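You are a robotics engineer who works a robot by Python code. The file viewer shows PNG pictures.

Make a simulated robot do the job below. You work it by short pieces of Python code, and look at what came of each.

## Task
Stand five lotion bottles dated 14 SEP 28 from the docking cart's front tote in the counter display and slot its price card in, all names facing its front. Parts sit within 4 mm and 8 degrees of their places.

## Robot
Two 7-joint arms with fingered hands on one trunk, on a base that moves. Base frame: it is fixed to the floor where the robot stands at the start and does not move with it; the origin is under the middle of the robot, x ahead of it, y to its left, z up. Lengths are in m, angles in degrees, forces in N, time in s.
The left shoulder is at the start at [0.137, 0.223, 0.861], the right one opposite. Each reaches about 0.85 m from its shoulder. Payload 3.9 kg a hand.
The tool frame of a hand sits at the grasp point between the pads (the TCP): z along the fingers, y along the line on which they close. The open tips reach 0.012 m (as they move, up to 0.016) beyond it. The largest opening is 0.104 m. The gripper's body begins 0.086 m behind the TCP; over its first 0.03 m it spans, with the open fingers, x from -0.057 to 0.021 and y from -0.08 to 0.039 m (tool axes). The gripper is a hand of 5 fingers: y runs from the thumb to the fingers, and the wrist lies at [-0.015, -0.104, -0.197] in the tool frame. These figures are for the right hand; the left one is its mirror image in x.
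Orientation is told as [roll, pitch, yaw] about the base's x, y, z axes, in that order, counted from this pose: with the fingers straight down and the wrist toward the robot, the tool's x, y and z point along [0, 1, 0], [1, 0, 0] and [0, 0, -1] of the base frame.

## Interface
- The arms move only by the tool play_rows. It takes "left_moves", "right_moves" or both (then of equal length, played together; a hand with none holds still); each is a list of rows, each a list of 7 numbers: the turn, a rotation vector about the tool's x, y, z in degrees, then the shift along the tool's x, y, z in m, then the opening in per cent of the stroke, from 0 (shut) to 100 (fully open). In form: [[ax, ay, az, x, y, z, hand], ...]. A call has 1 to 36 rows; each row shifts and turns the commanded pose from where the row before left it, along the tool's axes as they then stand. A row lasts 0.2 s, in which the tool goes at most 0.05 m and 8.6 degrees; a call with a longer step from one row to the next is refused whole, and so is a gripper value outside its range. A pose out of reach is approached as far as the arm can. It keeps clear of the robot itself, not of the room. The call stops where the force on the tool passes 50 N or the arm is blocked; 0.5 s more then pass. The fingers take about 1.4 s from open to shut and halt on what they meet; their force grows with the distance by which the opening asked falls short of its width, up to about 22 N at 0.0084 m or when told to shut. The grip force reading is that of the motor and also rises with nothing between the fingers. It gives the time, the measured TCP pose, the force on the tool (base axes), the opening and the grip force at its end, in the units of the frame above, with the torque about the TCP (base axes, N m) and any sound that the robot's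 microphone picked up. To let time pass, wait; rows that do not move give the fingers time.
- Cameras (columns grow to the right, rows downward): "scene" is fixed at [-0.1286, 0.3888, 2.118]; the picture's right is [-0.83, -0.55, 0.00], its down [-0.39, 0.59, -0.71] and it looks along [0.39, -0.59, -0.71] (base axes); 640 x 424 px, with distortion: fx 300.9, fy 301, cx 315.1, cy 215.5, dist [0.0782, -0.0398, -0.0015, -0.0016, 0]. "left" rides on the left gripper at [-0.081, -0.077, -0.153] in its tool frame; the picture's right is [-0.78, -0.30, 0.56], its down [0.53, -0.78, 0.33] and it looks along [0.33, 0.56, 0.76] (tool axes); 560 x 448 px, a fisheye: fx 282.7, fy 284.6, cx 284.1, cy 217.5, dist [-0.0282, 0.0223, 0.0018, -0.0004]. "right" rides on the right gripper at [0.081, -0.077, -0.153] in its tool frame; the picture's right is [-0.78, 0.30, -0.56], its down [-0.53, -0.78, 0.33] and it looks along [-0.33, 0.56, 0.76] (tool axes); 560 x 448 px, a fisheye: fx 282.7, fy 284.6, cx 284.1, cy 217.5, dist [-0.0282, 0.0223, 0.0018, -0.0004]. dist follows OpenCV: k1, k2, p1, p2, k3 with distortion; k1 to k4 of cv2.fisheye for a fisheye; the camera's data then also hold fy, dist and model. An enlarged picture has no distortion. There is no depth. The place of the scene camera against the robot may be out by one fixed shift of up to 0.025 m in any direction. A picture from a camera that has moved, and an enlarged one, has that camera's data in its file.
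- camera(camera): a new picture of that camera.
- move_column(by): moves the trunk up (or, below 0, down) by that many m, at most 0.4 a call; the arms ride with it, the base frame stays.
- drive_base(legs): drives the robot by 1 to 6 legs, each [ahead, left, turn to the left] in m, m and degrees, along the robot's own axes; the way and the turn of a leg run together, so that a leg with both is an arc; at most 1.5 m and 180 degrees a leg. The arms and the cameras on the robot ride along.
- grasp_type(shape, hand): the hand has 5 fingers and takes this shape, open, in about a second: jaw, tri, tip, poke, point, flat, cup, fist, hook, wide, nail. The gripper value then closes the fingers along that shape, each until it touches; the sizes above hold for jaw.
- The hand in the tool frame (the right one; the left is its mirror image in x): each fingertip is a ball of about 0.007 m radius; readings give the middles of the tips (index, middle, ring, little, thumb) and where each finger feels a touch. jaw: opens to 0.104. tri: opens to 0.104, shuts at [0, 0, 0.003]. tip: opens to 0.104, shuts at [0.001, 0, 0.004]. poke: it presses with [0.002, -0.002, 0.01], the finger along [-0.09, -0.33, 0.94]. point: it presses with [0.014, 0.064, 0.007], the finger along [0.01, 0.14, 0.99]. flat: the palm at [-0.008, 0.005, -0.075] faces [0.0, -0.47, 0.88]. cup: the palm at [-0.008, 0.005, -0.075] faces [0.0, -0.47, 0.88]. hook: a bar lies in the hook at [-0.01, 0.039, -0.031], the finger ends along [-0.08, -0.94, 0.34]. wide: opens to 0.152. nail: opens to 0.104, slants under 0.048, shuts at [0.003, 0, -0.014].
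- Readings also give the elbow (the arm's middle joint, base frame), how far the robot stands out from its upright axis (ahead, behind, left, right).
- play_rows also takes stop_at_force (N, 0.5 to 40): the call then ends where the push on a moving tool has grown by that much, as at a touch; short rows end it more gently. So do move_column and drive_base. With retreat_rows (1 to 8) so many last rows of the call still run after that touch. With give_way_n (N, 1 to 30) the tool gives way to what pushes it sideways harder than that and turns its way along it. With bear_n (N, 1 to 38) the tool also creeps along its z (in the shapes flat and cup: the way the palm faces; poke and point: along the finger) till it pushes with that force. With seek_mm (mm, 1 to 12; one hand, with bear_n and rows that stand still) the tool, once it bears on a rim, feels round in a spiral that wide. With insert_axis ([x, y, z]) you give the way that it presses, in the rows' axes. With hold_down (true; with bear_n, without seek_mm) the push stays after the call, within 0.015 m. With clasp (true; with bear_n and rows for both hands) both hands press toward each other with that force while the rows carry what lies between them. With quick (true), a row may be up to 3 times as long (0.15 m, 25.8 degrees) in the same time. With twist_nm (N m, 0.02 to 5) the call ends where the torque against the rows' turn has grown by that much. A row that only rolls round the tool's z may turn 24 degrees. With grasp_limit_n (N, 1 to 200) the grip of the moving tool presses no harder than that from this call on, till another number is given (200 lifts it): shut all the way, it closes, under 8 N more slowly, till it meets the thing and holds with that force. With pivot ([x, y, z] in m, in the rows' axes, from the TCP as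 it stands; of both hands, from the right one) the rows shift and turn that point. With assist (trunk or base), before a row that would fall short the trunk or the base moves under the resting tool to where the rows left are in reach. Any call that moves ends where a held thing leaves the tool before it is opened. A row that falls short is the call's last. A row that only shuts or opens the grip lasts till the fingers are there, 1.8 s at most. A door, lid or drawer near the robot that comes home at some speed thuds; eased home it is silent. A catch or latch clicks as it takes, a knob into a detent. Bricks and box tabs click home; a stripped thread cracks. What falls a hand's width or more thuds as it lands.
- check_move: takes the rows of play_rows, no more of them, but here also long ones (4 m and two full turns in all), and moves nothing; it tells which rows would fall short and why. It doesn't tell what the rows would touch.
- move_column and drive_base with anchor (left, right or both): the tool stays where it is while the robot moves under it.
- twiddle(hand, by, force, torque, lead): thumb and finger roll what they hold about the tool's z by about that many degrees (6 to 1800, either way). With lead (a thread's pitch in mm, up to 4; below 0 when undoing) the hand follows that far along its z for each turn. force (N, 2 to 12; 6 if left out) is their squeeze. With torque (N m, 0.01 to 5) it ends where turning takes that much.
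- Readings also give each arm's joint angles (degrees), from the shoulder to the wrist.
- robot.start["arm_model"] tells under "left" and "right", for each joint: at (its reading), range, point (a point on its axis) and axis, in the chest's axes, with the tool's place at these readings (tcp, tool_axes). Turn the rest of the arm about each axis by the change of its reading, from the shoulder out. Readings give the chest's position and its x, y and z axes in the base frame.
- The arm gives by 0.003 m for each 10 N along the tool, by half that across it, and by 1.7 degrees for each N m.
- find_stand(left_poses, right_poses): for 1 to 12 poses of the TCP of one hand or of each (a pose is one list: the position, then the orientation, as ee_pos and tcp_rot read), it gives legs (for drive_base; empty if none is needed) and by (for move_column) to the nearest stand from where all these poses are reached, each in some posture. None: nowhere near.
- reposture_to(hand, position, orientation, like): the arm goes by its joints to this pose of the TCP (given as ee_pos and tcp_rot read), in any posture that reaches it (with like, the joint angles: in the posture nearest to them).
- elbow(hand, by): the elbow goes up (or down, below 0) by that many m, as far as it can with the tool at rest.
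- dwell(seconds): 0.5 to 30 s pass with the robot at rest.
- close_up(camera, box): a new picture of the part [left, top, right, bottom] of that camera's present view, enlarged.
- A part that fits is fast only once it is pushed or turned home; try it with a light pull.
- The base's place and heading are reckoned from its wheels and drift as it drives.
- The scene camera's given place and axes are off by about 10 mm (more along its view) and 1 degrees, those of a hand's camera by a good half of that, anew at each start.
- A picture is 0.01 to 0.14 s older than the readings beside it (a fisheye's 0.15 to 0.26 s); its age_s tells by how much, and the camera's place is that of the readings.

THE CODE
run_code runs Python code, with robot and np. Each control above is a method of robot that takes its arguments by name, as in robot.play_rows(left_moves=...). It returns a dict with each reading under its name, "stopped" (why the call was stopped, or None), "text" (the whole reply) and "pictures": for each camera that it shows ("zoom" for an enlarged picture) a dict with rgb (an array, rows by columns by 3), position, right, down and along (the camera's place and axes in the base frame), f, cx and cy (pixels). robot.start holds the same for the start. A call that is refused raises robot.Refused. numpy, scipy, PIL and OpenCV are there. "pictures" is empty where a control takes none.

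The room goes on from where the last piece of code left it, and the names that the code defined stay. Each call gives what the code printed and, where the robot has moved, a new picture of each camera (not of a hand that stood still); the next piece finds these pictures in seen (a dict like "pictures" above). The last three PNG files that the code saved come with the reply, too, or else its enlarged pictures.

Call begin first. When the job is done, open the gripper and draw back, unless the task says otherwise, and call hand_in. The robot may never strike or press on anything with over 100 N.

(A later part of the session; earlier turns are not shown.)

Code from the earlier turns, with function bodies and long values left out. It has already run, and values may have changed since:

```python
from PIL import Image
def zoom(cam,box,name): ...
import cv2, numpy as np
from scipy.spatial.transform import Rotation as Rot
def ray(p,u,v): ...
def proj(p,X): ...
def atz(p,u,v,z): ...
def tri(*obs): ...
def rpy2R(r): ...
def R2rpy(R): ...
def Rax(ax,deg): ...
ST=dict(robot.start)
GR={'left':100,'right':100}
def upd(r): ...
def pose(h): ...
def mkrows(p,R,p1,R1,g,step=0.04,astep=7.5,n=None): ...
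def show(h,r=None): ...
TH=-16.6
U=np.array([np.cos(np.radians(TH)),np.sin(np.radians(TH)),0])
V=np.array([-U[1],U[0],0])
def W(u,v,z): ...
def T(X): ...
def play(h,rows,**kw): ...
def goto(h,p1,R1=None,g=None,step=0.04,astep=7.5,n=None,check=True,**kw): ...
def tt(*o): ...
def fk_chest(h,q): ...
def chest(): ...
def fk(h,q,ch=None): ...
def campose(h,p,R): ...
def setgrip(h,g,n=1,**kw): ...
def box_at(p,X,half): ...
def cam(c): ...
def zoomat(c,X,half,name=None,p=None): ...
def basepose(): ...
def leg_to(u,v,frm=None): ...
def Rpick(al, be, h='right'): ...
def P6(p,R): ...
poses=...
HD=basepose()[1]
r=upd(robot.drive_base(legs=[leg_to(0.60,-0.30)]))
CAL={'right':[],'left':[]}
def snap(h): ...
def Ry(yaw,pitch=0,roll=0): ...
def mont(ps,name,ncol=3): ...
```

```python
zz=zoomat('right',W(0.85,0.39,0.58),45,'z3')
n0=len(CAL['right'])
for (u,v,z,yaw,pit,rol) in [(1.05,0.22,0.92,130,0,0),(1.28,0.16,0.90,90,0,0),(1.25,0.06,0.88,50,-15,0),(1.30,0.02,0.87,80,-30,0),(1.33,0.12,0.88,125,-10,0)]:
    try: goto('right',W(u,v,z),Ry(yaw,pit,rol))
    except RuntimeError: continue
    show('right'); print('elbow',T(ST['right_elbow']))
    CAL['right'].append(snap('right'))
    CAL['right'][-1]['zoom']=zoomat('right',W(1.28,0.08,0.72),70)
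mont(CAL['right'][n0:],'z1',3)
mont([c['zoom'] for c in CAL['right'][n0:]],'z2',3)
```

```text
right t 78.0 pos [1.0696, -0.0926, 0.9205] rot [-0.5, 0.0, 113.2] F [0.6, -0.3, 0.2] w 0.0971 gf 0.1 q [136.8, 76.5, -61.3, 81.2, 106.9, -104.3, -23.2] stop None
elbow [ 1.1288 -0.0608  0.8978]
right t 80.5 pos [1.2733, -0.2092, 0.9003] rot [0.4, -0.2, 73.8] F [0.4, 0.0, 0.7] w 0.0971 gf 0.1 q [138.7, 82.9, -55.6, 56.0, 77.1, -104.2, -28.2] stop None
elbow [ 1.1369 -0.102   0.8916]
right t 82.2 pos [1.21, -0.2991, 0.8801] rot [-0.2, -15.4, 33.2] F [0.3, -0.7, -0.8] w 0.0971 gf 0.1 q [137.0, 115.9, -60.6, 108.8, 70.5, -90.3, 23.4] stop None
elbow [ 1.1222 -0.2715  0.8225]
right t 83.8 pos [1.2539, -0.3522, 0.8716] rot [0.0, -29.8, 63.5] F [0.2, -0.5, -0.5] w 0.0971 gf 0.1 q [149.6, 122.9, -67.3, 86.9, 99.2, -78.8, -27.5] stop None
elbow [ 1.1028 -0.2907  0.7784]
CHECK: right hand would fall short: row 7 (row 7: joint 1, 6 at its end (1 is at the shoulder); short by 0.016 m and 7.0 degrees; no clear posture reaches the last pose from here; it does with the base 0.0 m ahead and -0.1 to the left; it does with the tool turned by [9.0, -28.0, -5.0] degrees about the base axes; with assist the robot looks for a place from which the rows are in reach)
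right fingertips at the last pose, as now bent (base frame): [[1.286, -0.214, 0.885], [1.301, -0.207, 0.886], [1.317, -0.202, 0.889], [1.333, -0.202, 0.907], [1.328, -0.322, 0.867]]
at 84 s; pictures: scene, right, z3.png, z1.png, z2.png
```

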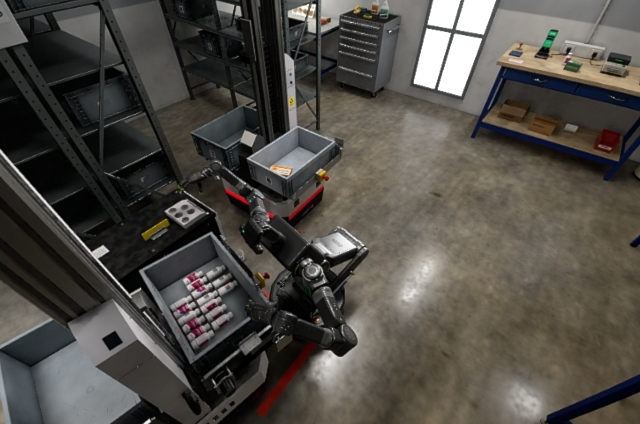

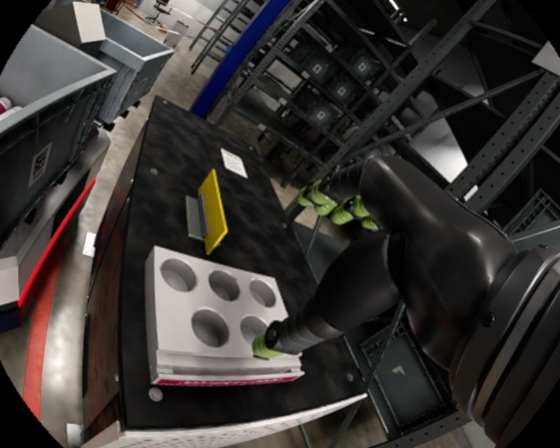

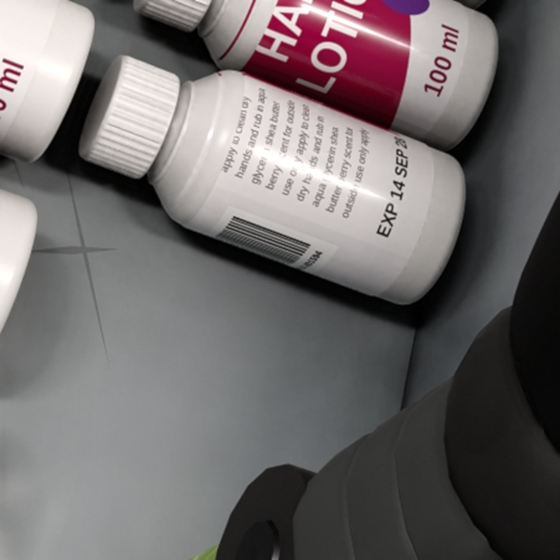

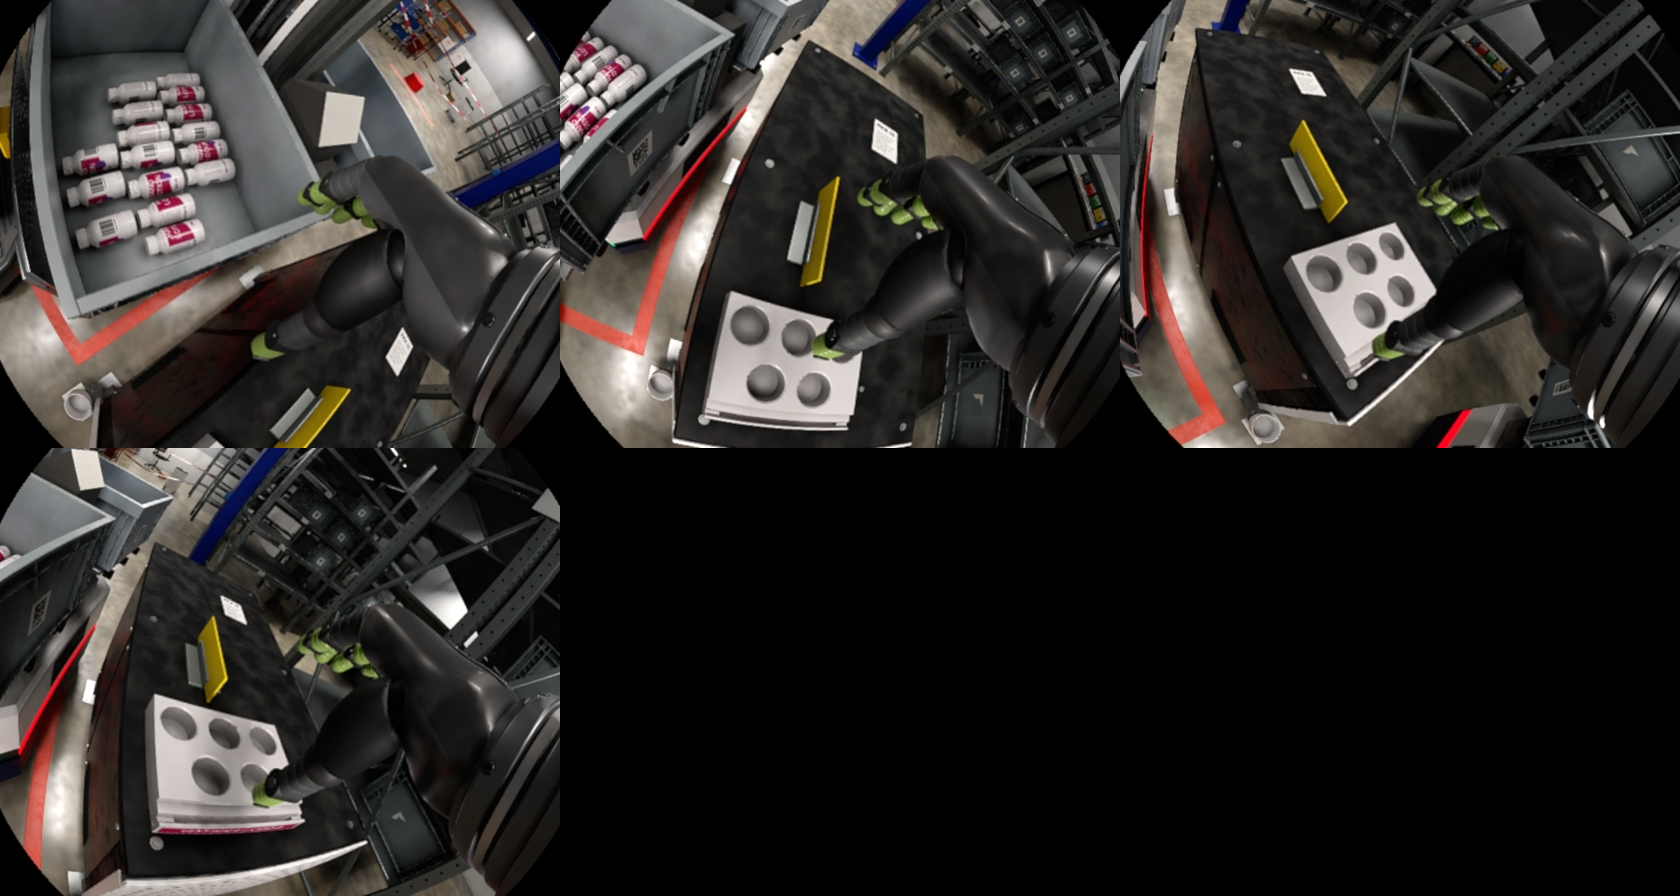

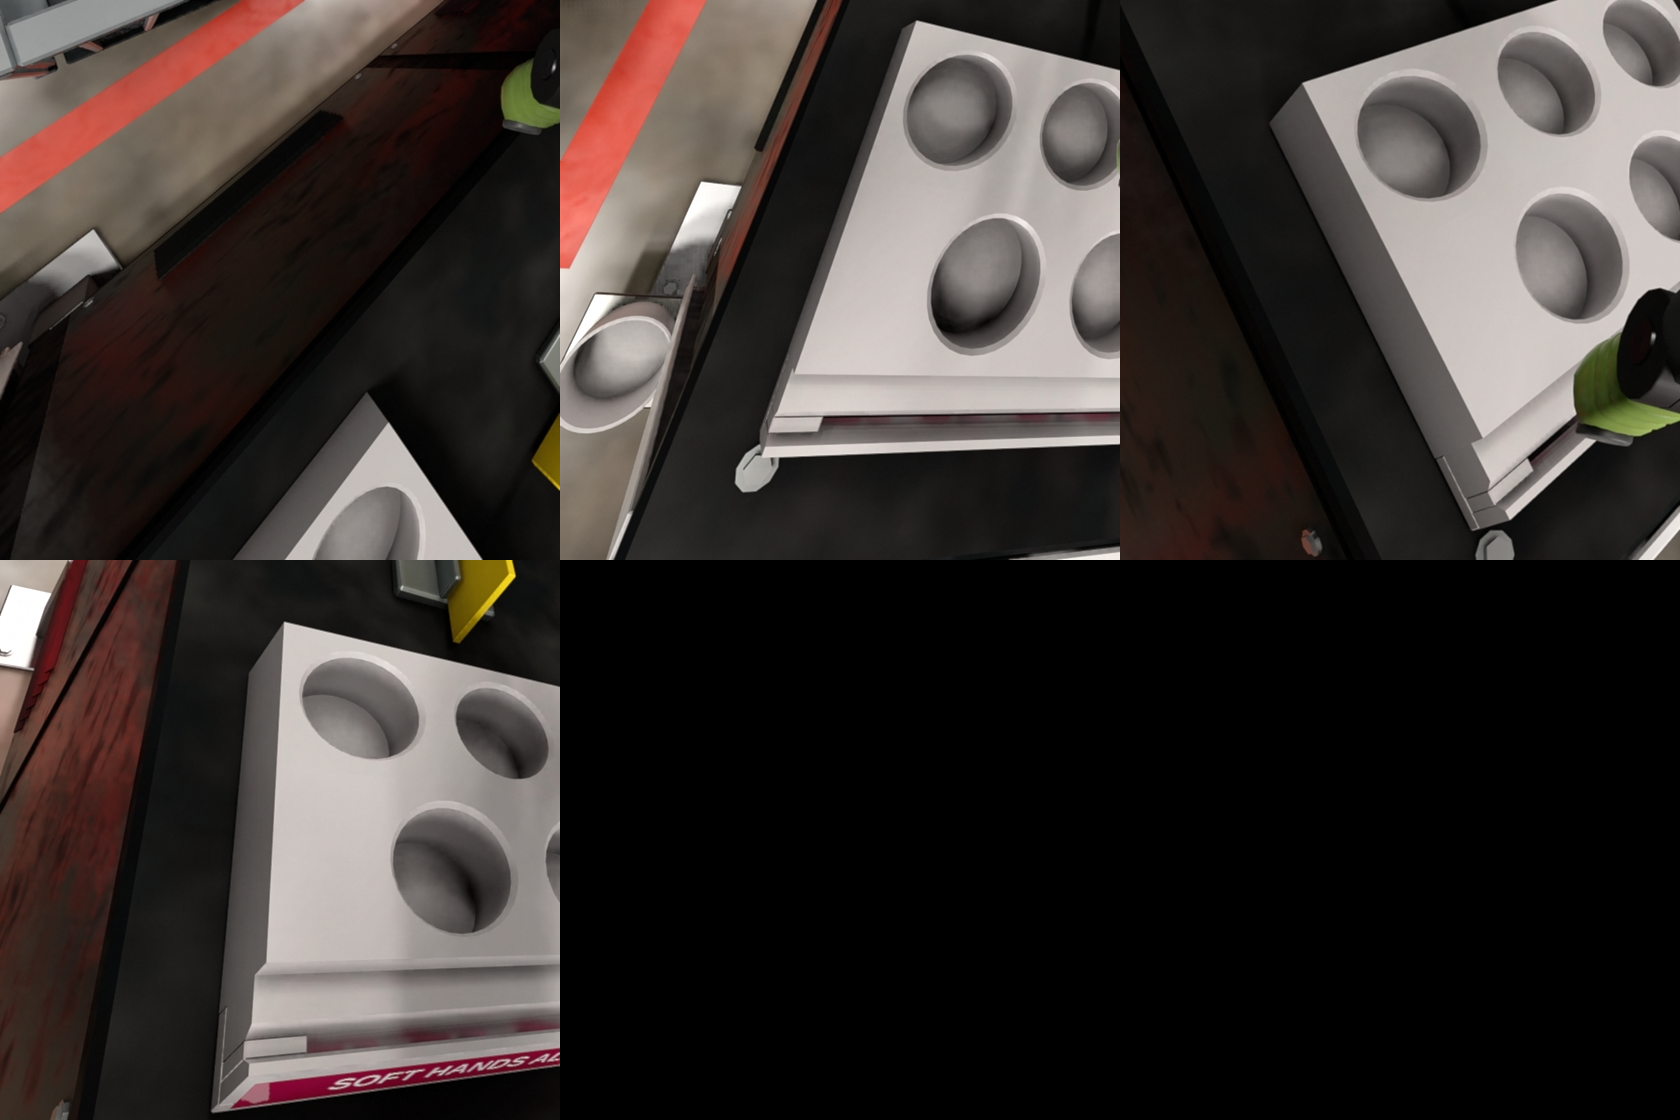

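```python
from scipy.optimize import least_squares
def rays_cam(p,uv):
    uv=np.asarray(uv,float).reshape(-1,2)
    fx=p['f']; fy=p.get('fy',fx)
    x=(uv[:,0]-p['cx'])/fx; y=(uv[:,1]-p['cy'])/fy
    if p.get('model')=='fisheye':
        td=np.hypot(x,y); k=p['dist']; th=td.copy()
        for i in range(10):
            f=th*(1+k[0]*th**2+k[1]*th**4+k[2]*th**6+k[3]*th**8)-td
            df=1+3*k[0]*th**2+5*k[1]*th**4+7*k[2]*th**6+9*k[3]*th**8
            th-=f/df
        td=np.maximum(td,1e-9)
        return np.c_[np.sin(th)*x/td,np.sin(th)*y/td,np.cos(th)]
    d=np.c_[x,y,np.ones_like(x)]; return d/np.linalg.norm(d,axis=1)[:,None]
def camR(p): 
    R=np.array([p['right'],p['down'],p['along']]).T
    u,s,vt=np.linalg.svd(R); return u@vt
def handmask(h):
    m=np.full((448,560),255,np.uint8)
    poly=np.array([[245,365],[245,330],[300,295],[335,240],[292,210],[292,180],[370,148],[410,150],[520,240],[560,235],[560,448],[470,448],[440,375],[400,320],[290,365]])
    if h=='left': poly=np.c_[566-poly[:,0],poly[:,1]+12]; poly[poly[:,0]<10,0]=0
    cv2.fillPoly(m,[poly.astype(np.int32)],0)
    m=cv2.erode(m,np.ones((9,9),np.uint8))
    yy,xx=np.mgrid[:448,:560]; m[np.hypot(xx-284,yy-217)>305]=0
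    return m
sift=cv2.SIFT_create(contrastThreshold=0.015)
def feats(p,h):
    if 'kp' not in p:
        g=cv2.cvtColor(p['rgb'],cv2.COLOR_RGB2GRAY); g=(255*(g/255.)**0.7).astype(np.uint8)
        g=cv2.resize(g,None,fx=2,fy=2,interpolation=cv2.INTER_CUBIC)
        m=cv2.resize(handmask(h),None,fx=2,fy=2,interpolation=cv2.INTER_NEAREST)
        k,d=sift.detectAndCompute(g,m)
        uv=(np.array([q.pt for q in k])-0.25+0.5)/2-0.5
        p['kp']=uv; p['des']=np.sqrt(d/(d.sum(1,keepdims=True)+1e-9)); p['rc']=rays_cam(p,uv)
    return p
def matches(ps,h):
    out=[]
    for i in range(len(ps)):
        for j in range(i):
            a,b=feats(ps[i],h),feats(ps[j],h)
            mm=cv2.BFMatcher().knnMatch(a['des'],b['des'],k=2)
            g=np.array([(m.queryIdx,m.trainIdx) for m,n in mm if m.distance<0.75*n.distance])
            if len(g)<5: continue
            da=a['rc'][g[:,0]]@camR(a).T; db=b['rc'][g[:,1]]@camR(b).T
            t=b['position']-a['position']; t=t/np.linalg.norm(t)
            e=np.abs((np.cross(da,db)@t))/np.sqrt(np.linalg.norm(np.cross(t,da),axis=1)**2+np.linalg.norm(np.cross(t,db),axis=1)**2)
            ok=(e<0.025)&(np.cross(da,t)*np.cross(db,t)).sum(1).__gt__(0)
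            if ok.sum()>=6: out.append((i,j,a['rc'][g[ok,0]],b['rc'][g[ok,1]]))
    return out
def calib(ps,h,sp=0.0006,sr=0.0015):
    M=matches(ps,h); print([(i,j,len(a)) for i,j,a,b in M])
    n=len(ps); Rs=[camR(p) for p in ps]
    def res(x,raw=False):
        dR=Rot.from_rotvec(x[:3]).as_matrix(); out=[]
        Rc=[Rs[k]@dR@Rot.from_rotvec(x[6+6*k:9+6*k]).as_matrix() for k in range(n)]
        Pc=[ps[k]['position']+Rs[k]@x[3:6]+x[9+6*k:12+6*k] for k in range(n)]
        for i,j,a,b in M:
            da=a@Rc[i].T; db=b@Rc[j].T; t=Pc[j]-Pc[i]; t=t/np.linalg.norm(t)
            e=(np.cross(da,db)@t)/np.sqrt(np.linalg.norm(np.cross(t,da),axis=1)**2+np.linalg.norm(np.cross(t,db),axis=1)**2)
            out.append(e/0.0012)
        e=np.concatenate(out)
        if raw: return e
        e=np.sign(e)*np.sqrt(2*np.log1p(e*e/2))
        return np.r_[e,x[:3]/0.01,x[3:6]/0.006,(x[6:].reshape(-1,6)/np.array([sr]*3+[sp]*3)).ravel()]
    s=least_squares(res,np.zeros(6+6*n),x_scale=0.001)
    C=np.linalg.inv(s.jac.T@s.jac)
    print('rot deg',np.degrees(s.x[:3]),'+-',np.degrees(np.sqrt(np.diag(C))[:3]),'t mm',s.x[3:6]*1e3,'+-',np.sqrt(np.diag(C))[3:6]*1e3)
    print('median err px before/after',np.median(np.abs(res(np.zeros(6+6*n),True)))*0.0012*283,np.median(np.abs(res(s.x,True)))*0.0012*283)
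    print(np.round(s.x[6:].reshape(-1,6)*np.array([57.3]*3+[1000]*3),2))
    return s.x[:6]
xr=calib(CAL['right'],'right')
```

```text
[(1, 0, 183), (2, 0, 176), (2, 1, 79), (3, 0, 144), (3, 1, 259), (3, 2, 93), (4, 0, 37), (4, 1, 37), (4, 2, 118), (4, 3, 38), (5, 0, 69), (5, 1, 167), (5, 2, 23), (5, 3, 54), (5, 4, 127), (6, 0, 59), (6, 1, 14), (6, 4, 22), (6, 5, 51), (7, 0, 8), (7, 1, 7), (7, 5, 21), (7, 6, 86), (8, 0, 15), (8, 5, 30), (8, 6, 79), (8, 7, 56)]
rot deg [-0.01   -0.3837 -0.0505] +- [0.0563 0.0731 0.0675] t mm [-4.0929  6.2571  0.4084] +- [1.03   0.9325 1.4295]
median err px before/after 1.390292589673628 0.23413943159731118
[[-0.02 -0.08 -0.09 -0.42  0.22  0.49]
 [-0.22  0.03  0.08  0.58  0.59 -0.07]
 [-0.   -0.04 -0.03 -0.18  0.39  0.76]
 [-0.01  0.08  0.01  0.91 -0.04 -1.61]
 [-0.01  0.1   0.18  0.24 -0.72 -0.56]
 [ 0.22  0.02 -0.19 -0.85 -0.25  0.06]
 [ 0.01  0.01  0.01 -0.02  0.5   0.22]
 [ 0.27 -0.12 -0.12 -0.67 -0.73  0.9 ]
 [-0.24 -0.01  0.15  0.43  0.04 -0.18]]
at 84 s; pictures: none, as the robot has not moved
```

```python
CORR={'right':xr.copy(),'left':np.zeros(6)}
def fix(p,h):
    if p.get('fixed'): return p
    q=dict(p); R=camR(p); x=CORR[h]
    q['position']=p['position']+R@x[3:6]; R2=R@Rot.from_rotvec(x[:3]).as_matrix()
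    q['right'],q['down'],q['along']=R2.T; q['fixed']=True; return q
def circ(c,r,n=(0,0,1),k=48):
    n=np.array(n,float); n/=np.linalg.norm(n); a=np.cross(n,[0.3,0.5,0.1]); a/=np.linalg.norm(a); b=np.cross(n,a)
    t=np.linspace(0,2*np.pi,k+1); return np.array(c)+r*(np.outer(np.cos(t),a)+np.outer(np.sin(t),b))
def draw(p,polys,img=None,col=(0,255,255),s=1):
    img=(p['rgb'] if s==1 else cv2.resize(p['rgb'],None,fx=s,fy=s,interpolation=cv2.INTER_CUBIC)).copy() if img is None else img
    for P in polys:
        P=np.atleast_2d(P); uv=np.array([(proj(p,X)+0.5)*s-0.5 for X in P])
        if len(uv)==1: cv2.drawMarker(img,tuple(int(round(x)) for x in uv[0]),col,cv2.MARKER_CROSS,9,1)
        else: cv2.polylines(img,[np.round(uv*16).astype(np.int32)],False,col,1,cv2.LINE_AA,4)
    return img
def tips(h):
    p,R=pose(h); return p+np.array(ST[h+'_fingertips'])@R.T
def tipcircles(z,h): return [circ(t,0.007,t-z['position']) for t in tips(h)]
def save(img,n): Image.fromarray(img).save(n+'.png')
ims=[]
for t in (tips('right')[4],tips('right')[1]):
    z=zoomat('right',t,45); zf=fix(z,'right')
    im=draw(z,tipcircles(z,'right'),col=(255,0,0)); im=draw(zf,tipcircles(zf,'right'),im); ims.append(im)
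mont(ims,'z1')
C=CAL['right']; a,b,c=[fix(C[i]['zoom'],'right') for i in (6,7,8)]
print('rear-left top corner',tt((a,356,21),(b,183,82),(c,284,62)))
print('screw',tt((a,196,470),(b,375,548)))
print('front-left top corner',tt((a,236,374),(b,357,442),(c,267,403)))
print('rear-left bottom',tt((b,150,123),(c,249,112)))
zd=zoomat('right',W(1.31,0.07,0.72),90,'z2')
```

```text
rear-left top corner (array([1.2414, 0.141 , 0.7143]), array([0.0006, 0.0012, 0.0007]))
screw (array([ 1.2802, -0.023 ,  0.6772]), array([0.0011, 0.0011]))
front-left top corner (array([1.2682, 0.0127, 0.7121]), array([0.0017, 0.0029, 0.0018]))
rear-left bottom (array([1.2403, 0.1394, 0.6831]), array([0.001, 0.001]))
at 86 s; pictures: z1.png, z2.png
```

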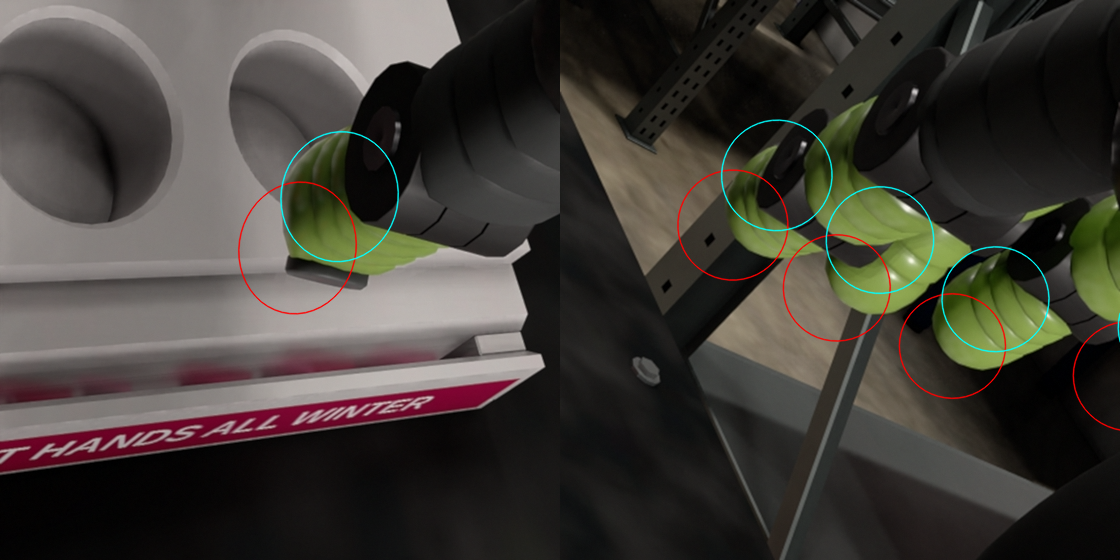

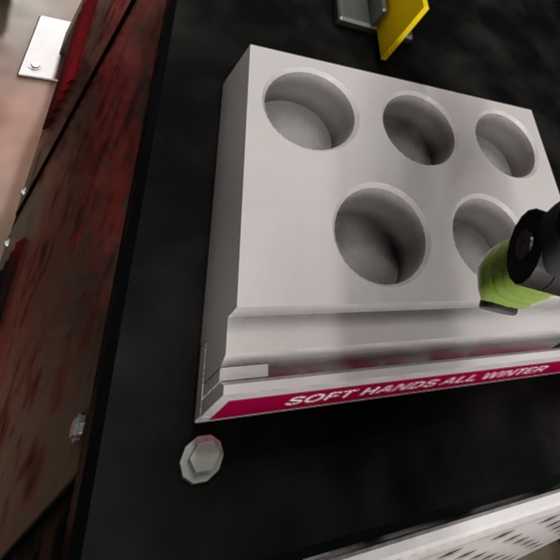

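```python
a,b,c=[fix(C[i],'right') for i in (6,7,8)]
print('card top far',tt((a,838-560,177),(b,1304-1120,120),(c,214,617-448)))
print('card top near',tt((a,821-560,283),(b,1347-1120,203),(c,228,678-448)))
print('card bot near',tt((a,801-560,285),(b,1331-1120,222),(c,208,702-448)))
for n,uv in dict(e1=(113,440),e2=(140,280),e3=(250,41),e4=(360,130),e5=(352,442)).items(): print(n,T(atz(a,*uv,0.68)))
for n,uv in dict(h1=(227,263),h2=(241,201)).items(): print(n,T(atz(a,*uv,0.685)))
n0=len(CAL['right'])
for (u,v,z,yaw,pit,rol) in [(1.33,0.14,0.86,85,0,0),(1.36,0.24,0.86,80,-10,-20),(1.27,0.22,0.83,60,0,0)]:
    try: goto('right',W(u,v,z),Ry(yaw,pit,rol))
    except RuntimeError: continue
    show('right'); print('elbow',T(ST['right_elbow']))
    CAL['right'].append(snap('right'))
    CAL['right'][-1]['zoom']=zoomat('right',W(1.35,0.28,0.72),70)
mont(CAL['right'][n0:]+[c['zoom'] for c in CAL['right'][n0:]],'z1',max(1,len(CAL['right'])-n0))
```

```text
card top far (array([1.2963, 0.3527, 0.7444]), array([0.001 , 0.0009, 0.0001]))
card top near (array([1.3289, 0.1976, 0.7449]), array([0.0021, 0.0031, 0.0018]))
card bot near (array([1.3287, 0.2002, 0.6898]), array([0.0018, 0.0019, 0.0002]))
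e1 [ 1.2536 -0.0659  0.68  ]
e2 [1.2034 0.1396 0.68  ]
e3 [1.0919 0.7382 0.68  ]
e4 [1.4725 0.7389 0.68  ]
e5 [1.643  0.0177 0.68  ]
h1 [1.2975 0.2216 0.685 ]
h2 [1.2755 0.3214 0.685 ]
right t 90.1 pos [1.3146, -0.2483, 0.8601] rot [-0.1, 0.2, 68.5] F [0.1, -0.2, -0.6] w 0.0971 gf 0.1 q [134.5, 86.8, -54.9, 50.6, 76.0, -98.9, -33.2] stop None
elbow [ 1.1412 -0.1187  0.8824]
right t 91.6 pos [1.3727, -0.1585, 0.8565] rot [-19.6, -9.9, 63.1] F [-0.1, -0.1, 0.0] w 0.0971 gf 0.0 q [123.7, 84.7, -59.1, 59.4, 68.6, -71.3, -24.5] stop None
elbow [ 1.1406 -0.1053  0.8766]
right t 93.0 pos [1.2781, -0.1511, 0.8327] rot [-0.3, 0.0, 43.2] F [-0.2, -0.7, -0.2] w 0.0971 gf 0.1 q [119.9, 88.2, -58.8, 75.0, 70.7, -86.5, 12.7] stop None
elbow [ 1.1422 -0.1228  0.8697]
at 93 s; pictures: scene, right, z1.png
```

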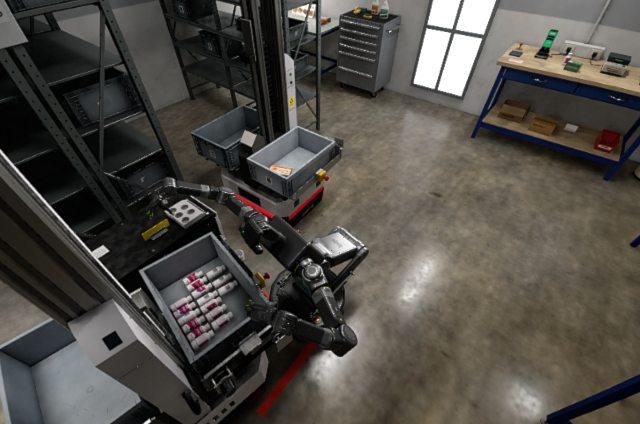

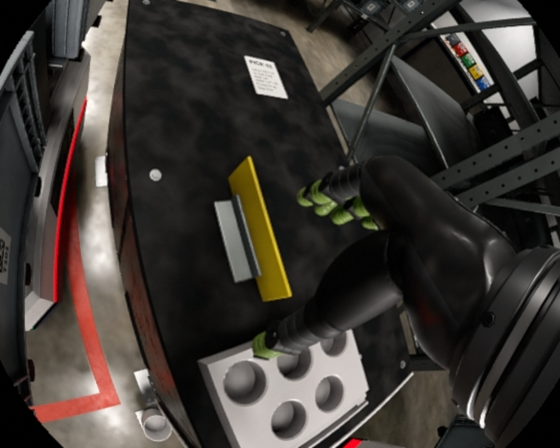

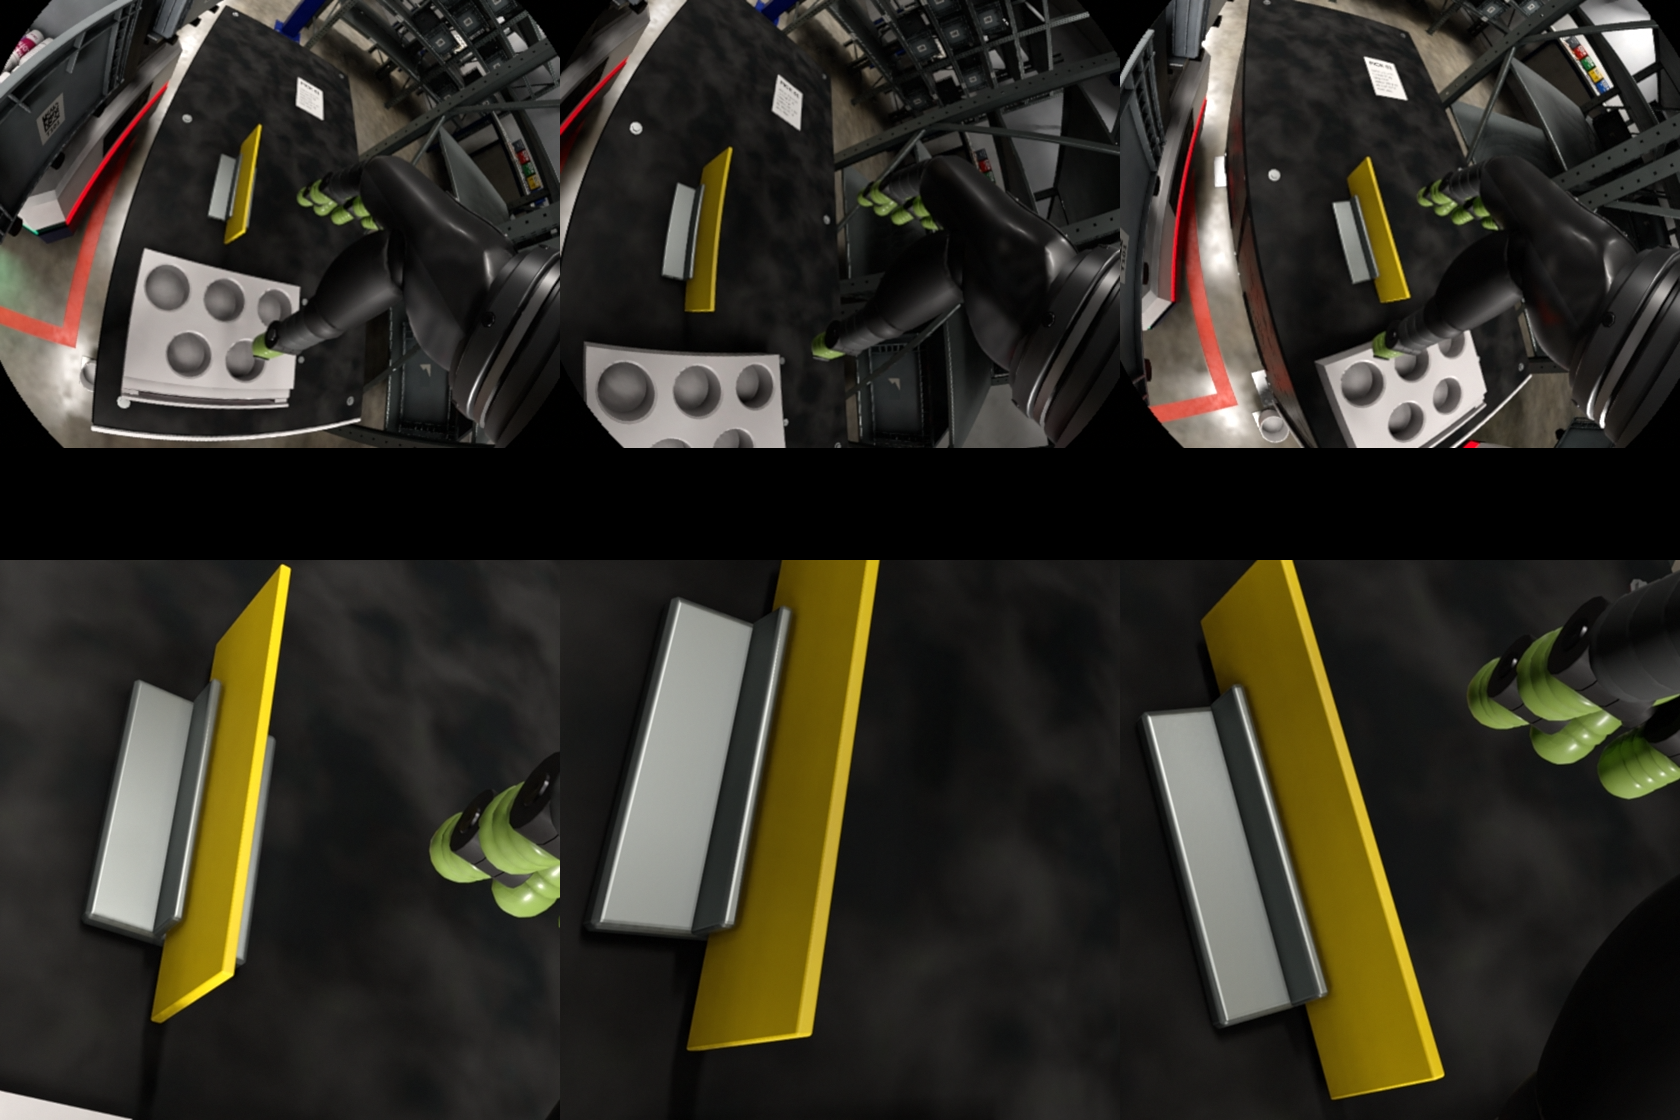

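```python
goto('right',W(1.1,0.2,0.92),Ry(100))
upd(robot.grasp_type(shape='tri',hand='right')); GR['right']=100
goto('right',W(0.85,0.27,0.88),Ry(150,0,10))
CAL['right'].append(snap('right'))
goto('right',W(0.63,0.30,0.80),Rpick(15,20),g=70); show('right'); print('elbow',T(ST['right_elbow']))
CAL['right'].append(snap('right'))
zA=fix(zoomat('right',W(0.64,0.29,0.58),75,'z1'),'right')
pl=snap('left')
```

```text
right t 104.9 pos [0.6883, 0.1082, 0.8] rot [-15.3, 19.9, 163.3] F [0.1, -0.4, -0.2] w 0.0735 gf 0.1 q [125.9, 23.6, -72.7, 90.6, 92.8, -89.4, -27.2] stop None
elbow [0.9207 0.1482 0.9118]
at 105 s; pictures: scene, right, z1.png
```

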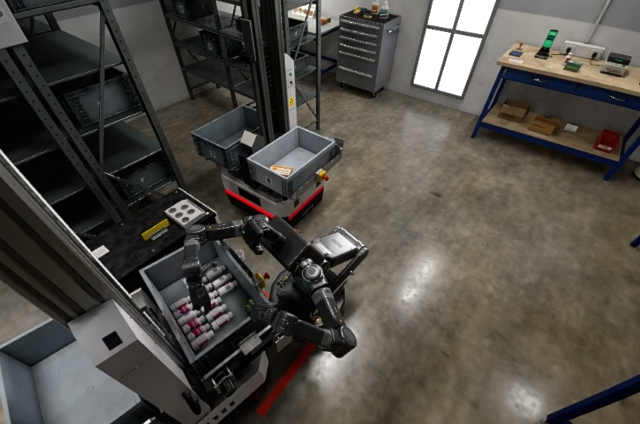

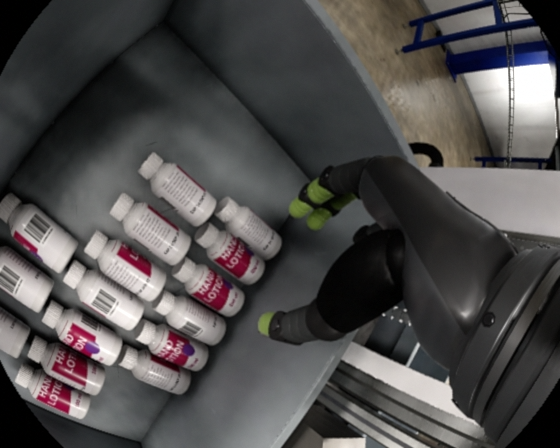

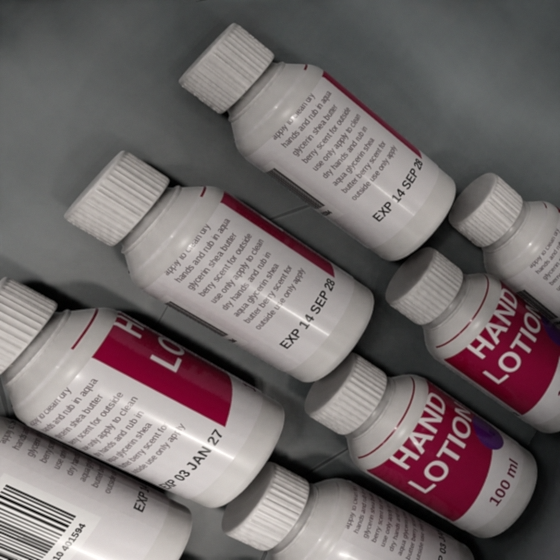

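```python
from scipy.ndimage import map_coordinates, gaussian_filter
def projv(p,X):
    X=np.atleast_2d(X)-p['position']
    c=X@np.array([p['right'],p['down'],p['along']]).T
    fx=p['f']; fy=p.get('fy',fx)
    if p.get('model')=='fisheye':
        r=np.hypot(c[:,0],c[:,1]); th=np.arctan2(r,c[:,2]); k=p['dist']
        td=th*(1+k[0]*th**2+k[1]*th**4+k[2]*th**6+k[3]*th**8)
        x,y=c[:,0]/r*td,c[:,1]/r*td
    else: x,y=c[:,0]/c[:,2],c[:,1]/c[:,2]
    return np.c_[fx*x+p['cx'],fy*y+p['cy']]
DIM=dict(R=0.021,r=0.0145,L=0.113,s0=0.003)
def unit(a): a=np.array(a,float); return a/np.linalg.norm(a)
def silh(C,P0,a,D,parts='bcte'):
    # returns points and outward 3D directions
    pts=[];nr=[]
    w=C-P0; wp=w-a*(w@a); d=np.linalg.norm(wp); e1=wp/d; e2=np.cross(a,e1)
    def nvec(ph): return np.cos(ph)*e1+np.sin(ph)*e2
    secs=[]
    if 'b' in parts: secs.append((D['R'],np.linspace(D.get('smin',0.008),0.072,12)))
    if 'c' in parts: secs.append((D['r'],np.linspace(D['L']-0.013,D['L']-0.003,4)))
    for rad,ss in secs:
        ph=np.arccos(rad/d)
        for sg in(1,-1):
            n=nvec(sg*ph)
            for s in ss: pts.append(P0+a*s+rad*n); nr.append(n)
    h=w@a
    if 't' in parts:
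        base=np.pi if h>D['L'] else 0
        for ph in base+np.linspace(-1.1,1.1,9):
            n=nvec(ph); X=P0+a*(D['L']-0.0004)+(D['r']-0.0004)*n; t=np.cross(a,n); m=unit(np.cross(t,X-C))
            if m@(a+n)<0: m=-m
            pts.append(X); nr.append(m)
    if 'e' in parts:
        base=np.pi if h<0 else 0
        for ph in base+np.linspace(-1.1,1.1,9):
            n=nvec(ph); X=P0+a*D['s0']+(D['R']-D['s0'])*n; t=np.cross(a,n); m=unit(np.cross(t,X-C))
            if m@(-a+n)<0: m=-m
            pts.append(X+m*D['s0']); nr.append(m)
    return np.array(pts),np.array(nr)
def gray(p):
    if 'g' not in p: p['g']=gaussian_filter(p['rgb'].astype(float).max(2)**0.8,1.0)
    return p['g']
def edges(p,X,N,wmm,sign=-1,thr=1.0):
    uv=projv(p,X); d=projv(p,X+N*0.001)-uv; sc=np.linalg.norm(d,axis=1); d/=sc[:,None]
    g=gray(p); H,Wd=g.shape; out=np.zeros((len(X),2)); ok=np.zeros(len(X),bool)
    for i in range(len(X)):
        w=max(2.0,wmm*sc[i]); t=np.arange(-w-1,w+1.01,0.5); P=uv[i]+t[:,None]*d[i]
        if P.min()<2 or P[:,0].max()>Wd-3 or P[:,1].max()>H-3: continue
        tn=np.array([-d[i,1],d[i,0]])
        v=sum(map_coordinates(g,[(P+k*tn)[:,1],(P+k*tn)[:,0]],order=1) for k in(-2,0,2))/3
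        gr=np.gradient(v)*2; gr=np.abs(gr) if sign==0 else gr*sign
        k=np.argmax(gr*np.exp(-0.5*(t/w)**2))
        if gr[k]>thr and 0<k<len(t)-1:
            den=gr[k-1]-2*gr[k]+gr[k+1]; off=np.clip(0.5*(gr[k-1]-gr[k+1])/den,-1,1) if den<0 else 0
            out[i]=uv[i]+(t[k]+off*0.5)*d[i]; ok[i]=True
    return out,d,sc,ok
def fitmodel(ps,model,x0,sig,ws=(4,3,2,1.5,1,1),sign=-1,verbose=True):
    x0=np.array(x0,float); x=x0.copy(); sig=np.array(sig,float)
    for w in ws:
        E=[edges(p,*model(p,x),w,sign) for p in ps]
        def res(x,raw=False):
            r=np.concatenate([(((projv(p,model(p,x)[0])-e[0])*e[1]).sum(1)/e[2])[e[3]] for p,e in zip(ps,E)])
            if raw: return r
            r=r/max(0.3,w/4)
            return np.r_[np.sign(r)*np.sqrt(2*np.log1p(r*r/2)),(x-x0)/sig]
        x=least_squares(res,x,x_scale=sig).x
    r=res(x,True)
    if verbose: print('   fit n',len(r),'of',sum(len(e[3]) for e in E),'median mm %.2f'%np.median(np.abs(r)))
    return x
def lying(x): return W(*x[:3]),unit(-V*np.cos(x[3])+U*np.sin(x[3]))
def bpolys(C,P0,a,D=None):
    D=D or DIM
    X,N=silh(C,P0,a,D,'bc')
    return [X[:12],X[12:24],X[24:28],X[28:32],circ(P0+a*D['L'],D['r'],a),circ(P0+a*D['s0'],D['R'],a)]
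goto('right',W(0.58,0.24,0.74),Rpick(5,10)); show('right'); print('elbow',T(ST['right_elbow']))
CAL['right'].append(snap('right'))
zB=fix(zoomat('right',W(0.64,0.29,0.58),90),'right')
views=[zA,zB]+[fix(C[i],'right') for i in (0,1,2,3)]
def m_dim(p,x):
    D=dict(DIM,R=x[4],r=x[5],L=x[6]); return silh(p['position'],*lying(x),D)
fits={}
for nm,u in (('B7',0.605),('B6',0.668)):
    x=fitmodel(views,m_dim,[u,0.322,0.575,0,0.021,0.0145,0.113],[.01,.01,.01,.1,.003,.003,.005],ws=(8,6,4,3,2,1.5,1,1)); print(nm,x); fits[nm]=x
mont([draw(z,sum([bpolys(z['position'],*lying(x),dict(DIM,R=x[4],r=x[5],L=x[6])) for x in fits.values()],[])) for z in (zA,zB)],'z1')
```

```text
right t 106.1 pos [0.6222, 0.0637, 0.7415] rot [-4.9, 10.0, 163.4] F [1.1, -0.1, 0.0] w 0.0736 gf 0.0 q [116.5, 24.2, -72.3, 99.8, 94.4, -79.9, -14.6] stop None
elbow [0.9249 0.1521 0.8653]
   fit n 298 of 300 median mm 0.91
B7 [0.6067 0.3043 0.5847 0.0091 0.0213 0.0155 0.1065]
   fit n 294 of 300 median mm 0.78
B6 [0.6655 0.3067 0.5849 0.037  0.0226 0.0155 0.1049]
at 106 s; pictures: scene, right, z1.png
```

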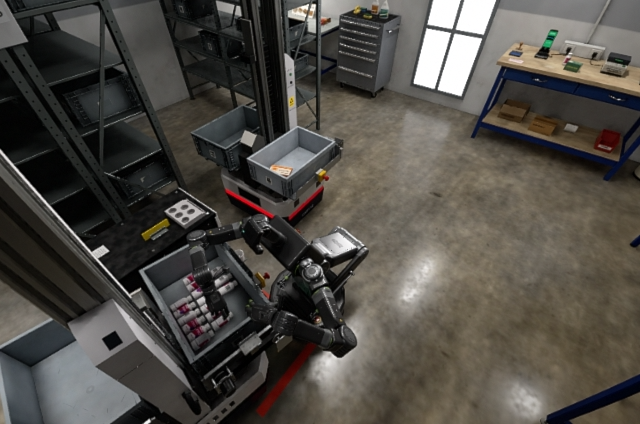

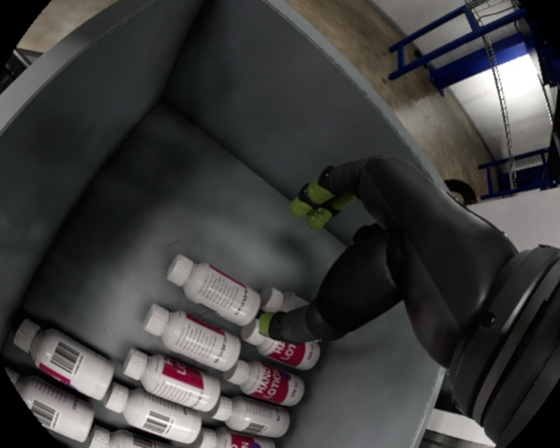

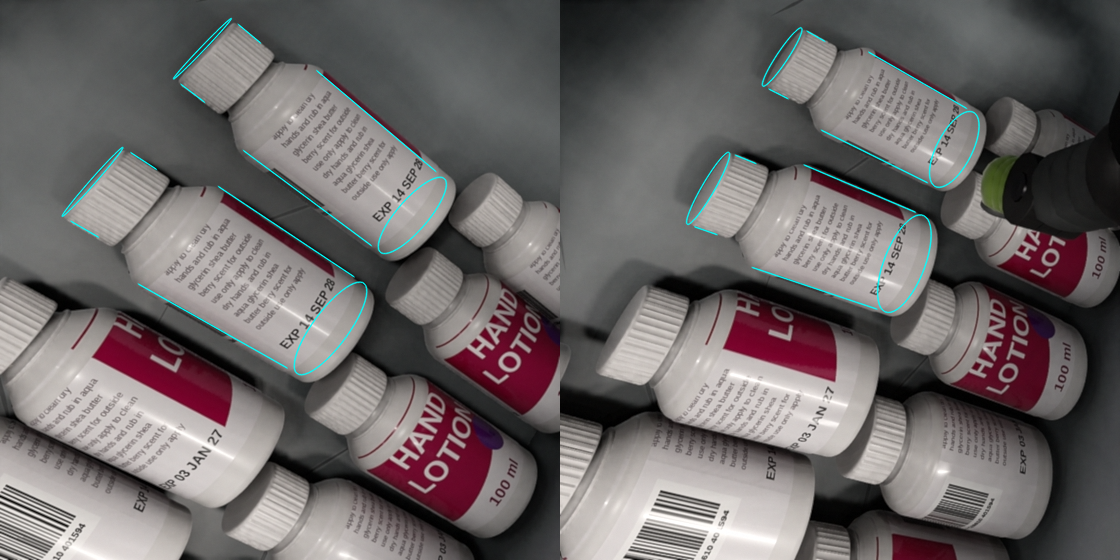

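```python
print(tt((zA,377,217),(zB,372,164)),tt((zA,285,346),(zB,315,291)), tt((zA,317,208),(zB,280,168)))
xr2=calib(CAL['right'],'right')
def m_dim(p,x):
    D=dict(DIM,R=x[4],r=x[5],L=x[6]); return silh(p['position'],*lying(x),D)
for nm,u,an in (('B7',0.607,0.0),('B6',0.666,0.02)):
    x=fitmodel([zA,zB],m_dim,[u,0.3125,0.582,an,0.023,0.0152,0.113],[.005,.005,.005,.1,.003,.003,.005],ws=(2.5,2,1.5,1,1)); print(nm,x); fits[nm]=x
mont([draw(z,sum([bpolys(z['position'],*lying(x),dict(DIM,R=x[4],r=x[5],L=x[6])) for x in fits.values()],[]),s=2) for z in (zA,zB)],'z1')
```

```text
(array([0.6203, 0.2832, 0.6074]), array([0.0001, 0.0001])) (array([0.6807, 0.2902, 0.5977]), array([0.0005, 0.0005])) (array([0.6341, 0.2651, 0.5652]), array([0.0099, 0.0099]))
[(1, 0, 183), (2, 0, 176), (2, 1, 79), (3, 0, 144), (3, 1, 259), (3, 2, 93), (4, 0, 37), (4, 1, 37), (4, 2, 118), (4, 3, 38), (5, 0, 69), (5, 1, 167), (5, 2, 23), (5, 3, 54), (5, 4, 127), (6, 0, 59), (6, 1, 14), (6, 4, 22), (6, 5, 51), (7, 0, 8), (7, 1, 7), (7, 5, 21), (7, 6, 86), (8, 0, 15), (8, 5, 30), (8, 6, 79), (8, 7, 56), (9, 0, 16), (9, 5, 7), (9, 6, 237), (9, 7, 95), (9, 8, 57), (10, 0, 34), (10, 5, 20), (10, 6, 132), (10, 7, 98), (10, 8, 48), (10, 9, 135), (11, 5, 27), (11, 6, 147), (11, 7, 82), (11, 8, 20), (11, 9, 92), (11, 10, 81), (12, 0, 148), (12, 1, 203), (12, 2, 154), (12, 3, 93), (12, 4, 104), (12, 5, 147), (12, 6, 8), (12, 8, 11), (13, 0, 62), (13, 1, 53), (13, 2, 93), (13, 3, 56), (13, 4, 24), (13, 5, 14), (13, 6, 7), (13, 12, 62), (14, 0, 9), (14, 1, 16), (14, 2, 43), (14, 3, 30), (14, 4, 7), (14, 12, 28), (14, 13, 174)]
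rot deg [ 0.0887 -0.2388 -0.0442] +- [0.0412 0.0463 0.0476] t mm [-3.6283  5.78   -1.9586] +- [0.5572 0.5015 0.7096]
median err px before/after 1.1643958317071186 0.23576644420319307
[[ 0.02 -0.09 -0.01 -0.8   0.36  1.42]
 [-0.21  0.08  0.1   0.2   0.92  0.23]
 [-0.04  0.03 -0.05 -0.81  0.64  1.07]
 [-0.1   0.17  0.01  0.55  0.01 -1.42]
 [-0.05  0.17  0.18  0.34 -0.67 -0.8 ]
 [ 0.28  0.05 -0.19 -0.1  -0.27  0.04]
 [-0.06  0.07  0.1  -0.19  0.25  0.71]
 [ 0.24 -0.15 -0.01 -0.42 -1.26  1.24]
 [-0.35  0.01  0.2   0.47 -0.04  0.5 ]
 [-0.18 -0.32 -0.02  0.31  1.21 -0.85]
 [-0.13 -0.18  0.06 -0.67 -0.76 -0.67]
 [ 0.51  0.34 -0.3  -0.09 -0.11  0.09]
 [ 0.01 -0.07  0.02 -0.05 -0.24 -0.89]
 [-0.02 -0.03 -0.08  0.37  0.24 -0.81]
 [ 0.09 -0.07 -0.01  0.89 -0.29  0.12]]
   fit n 99 of 100 median mm 0.18
B7 [0.6066 0.308  0.5836 0.0085 0.0214 0.0156 0.1087]
   fit n 99 of 100 median mm 0.22
B6 [0.6663 0.311  0.5807 0.0289 0.0235 0.0157 0.1085]
at 106 s; pictures: none, as the robot has not moved
```

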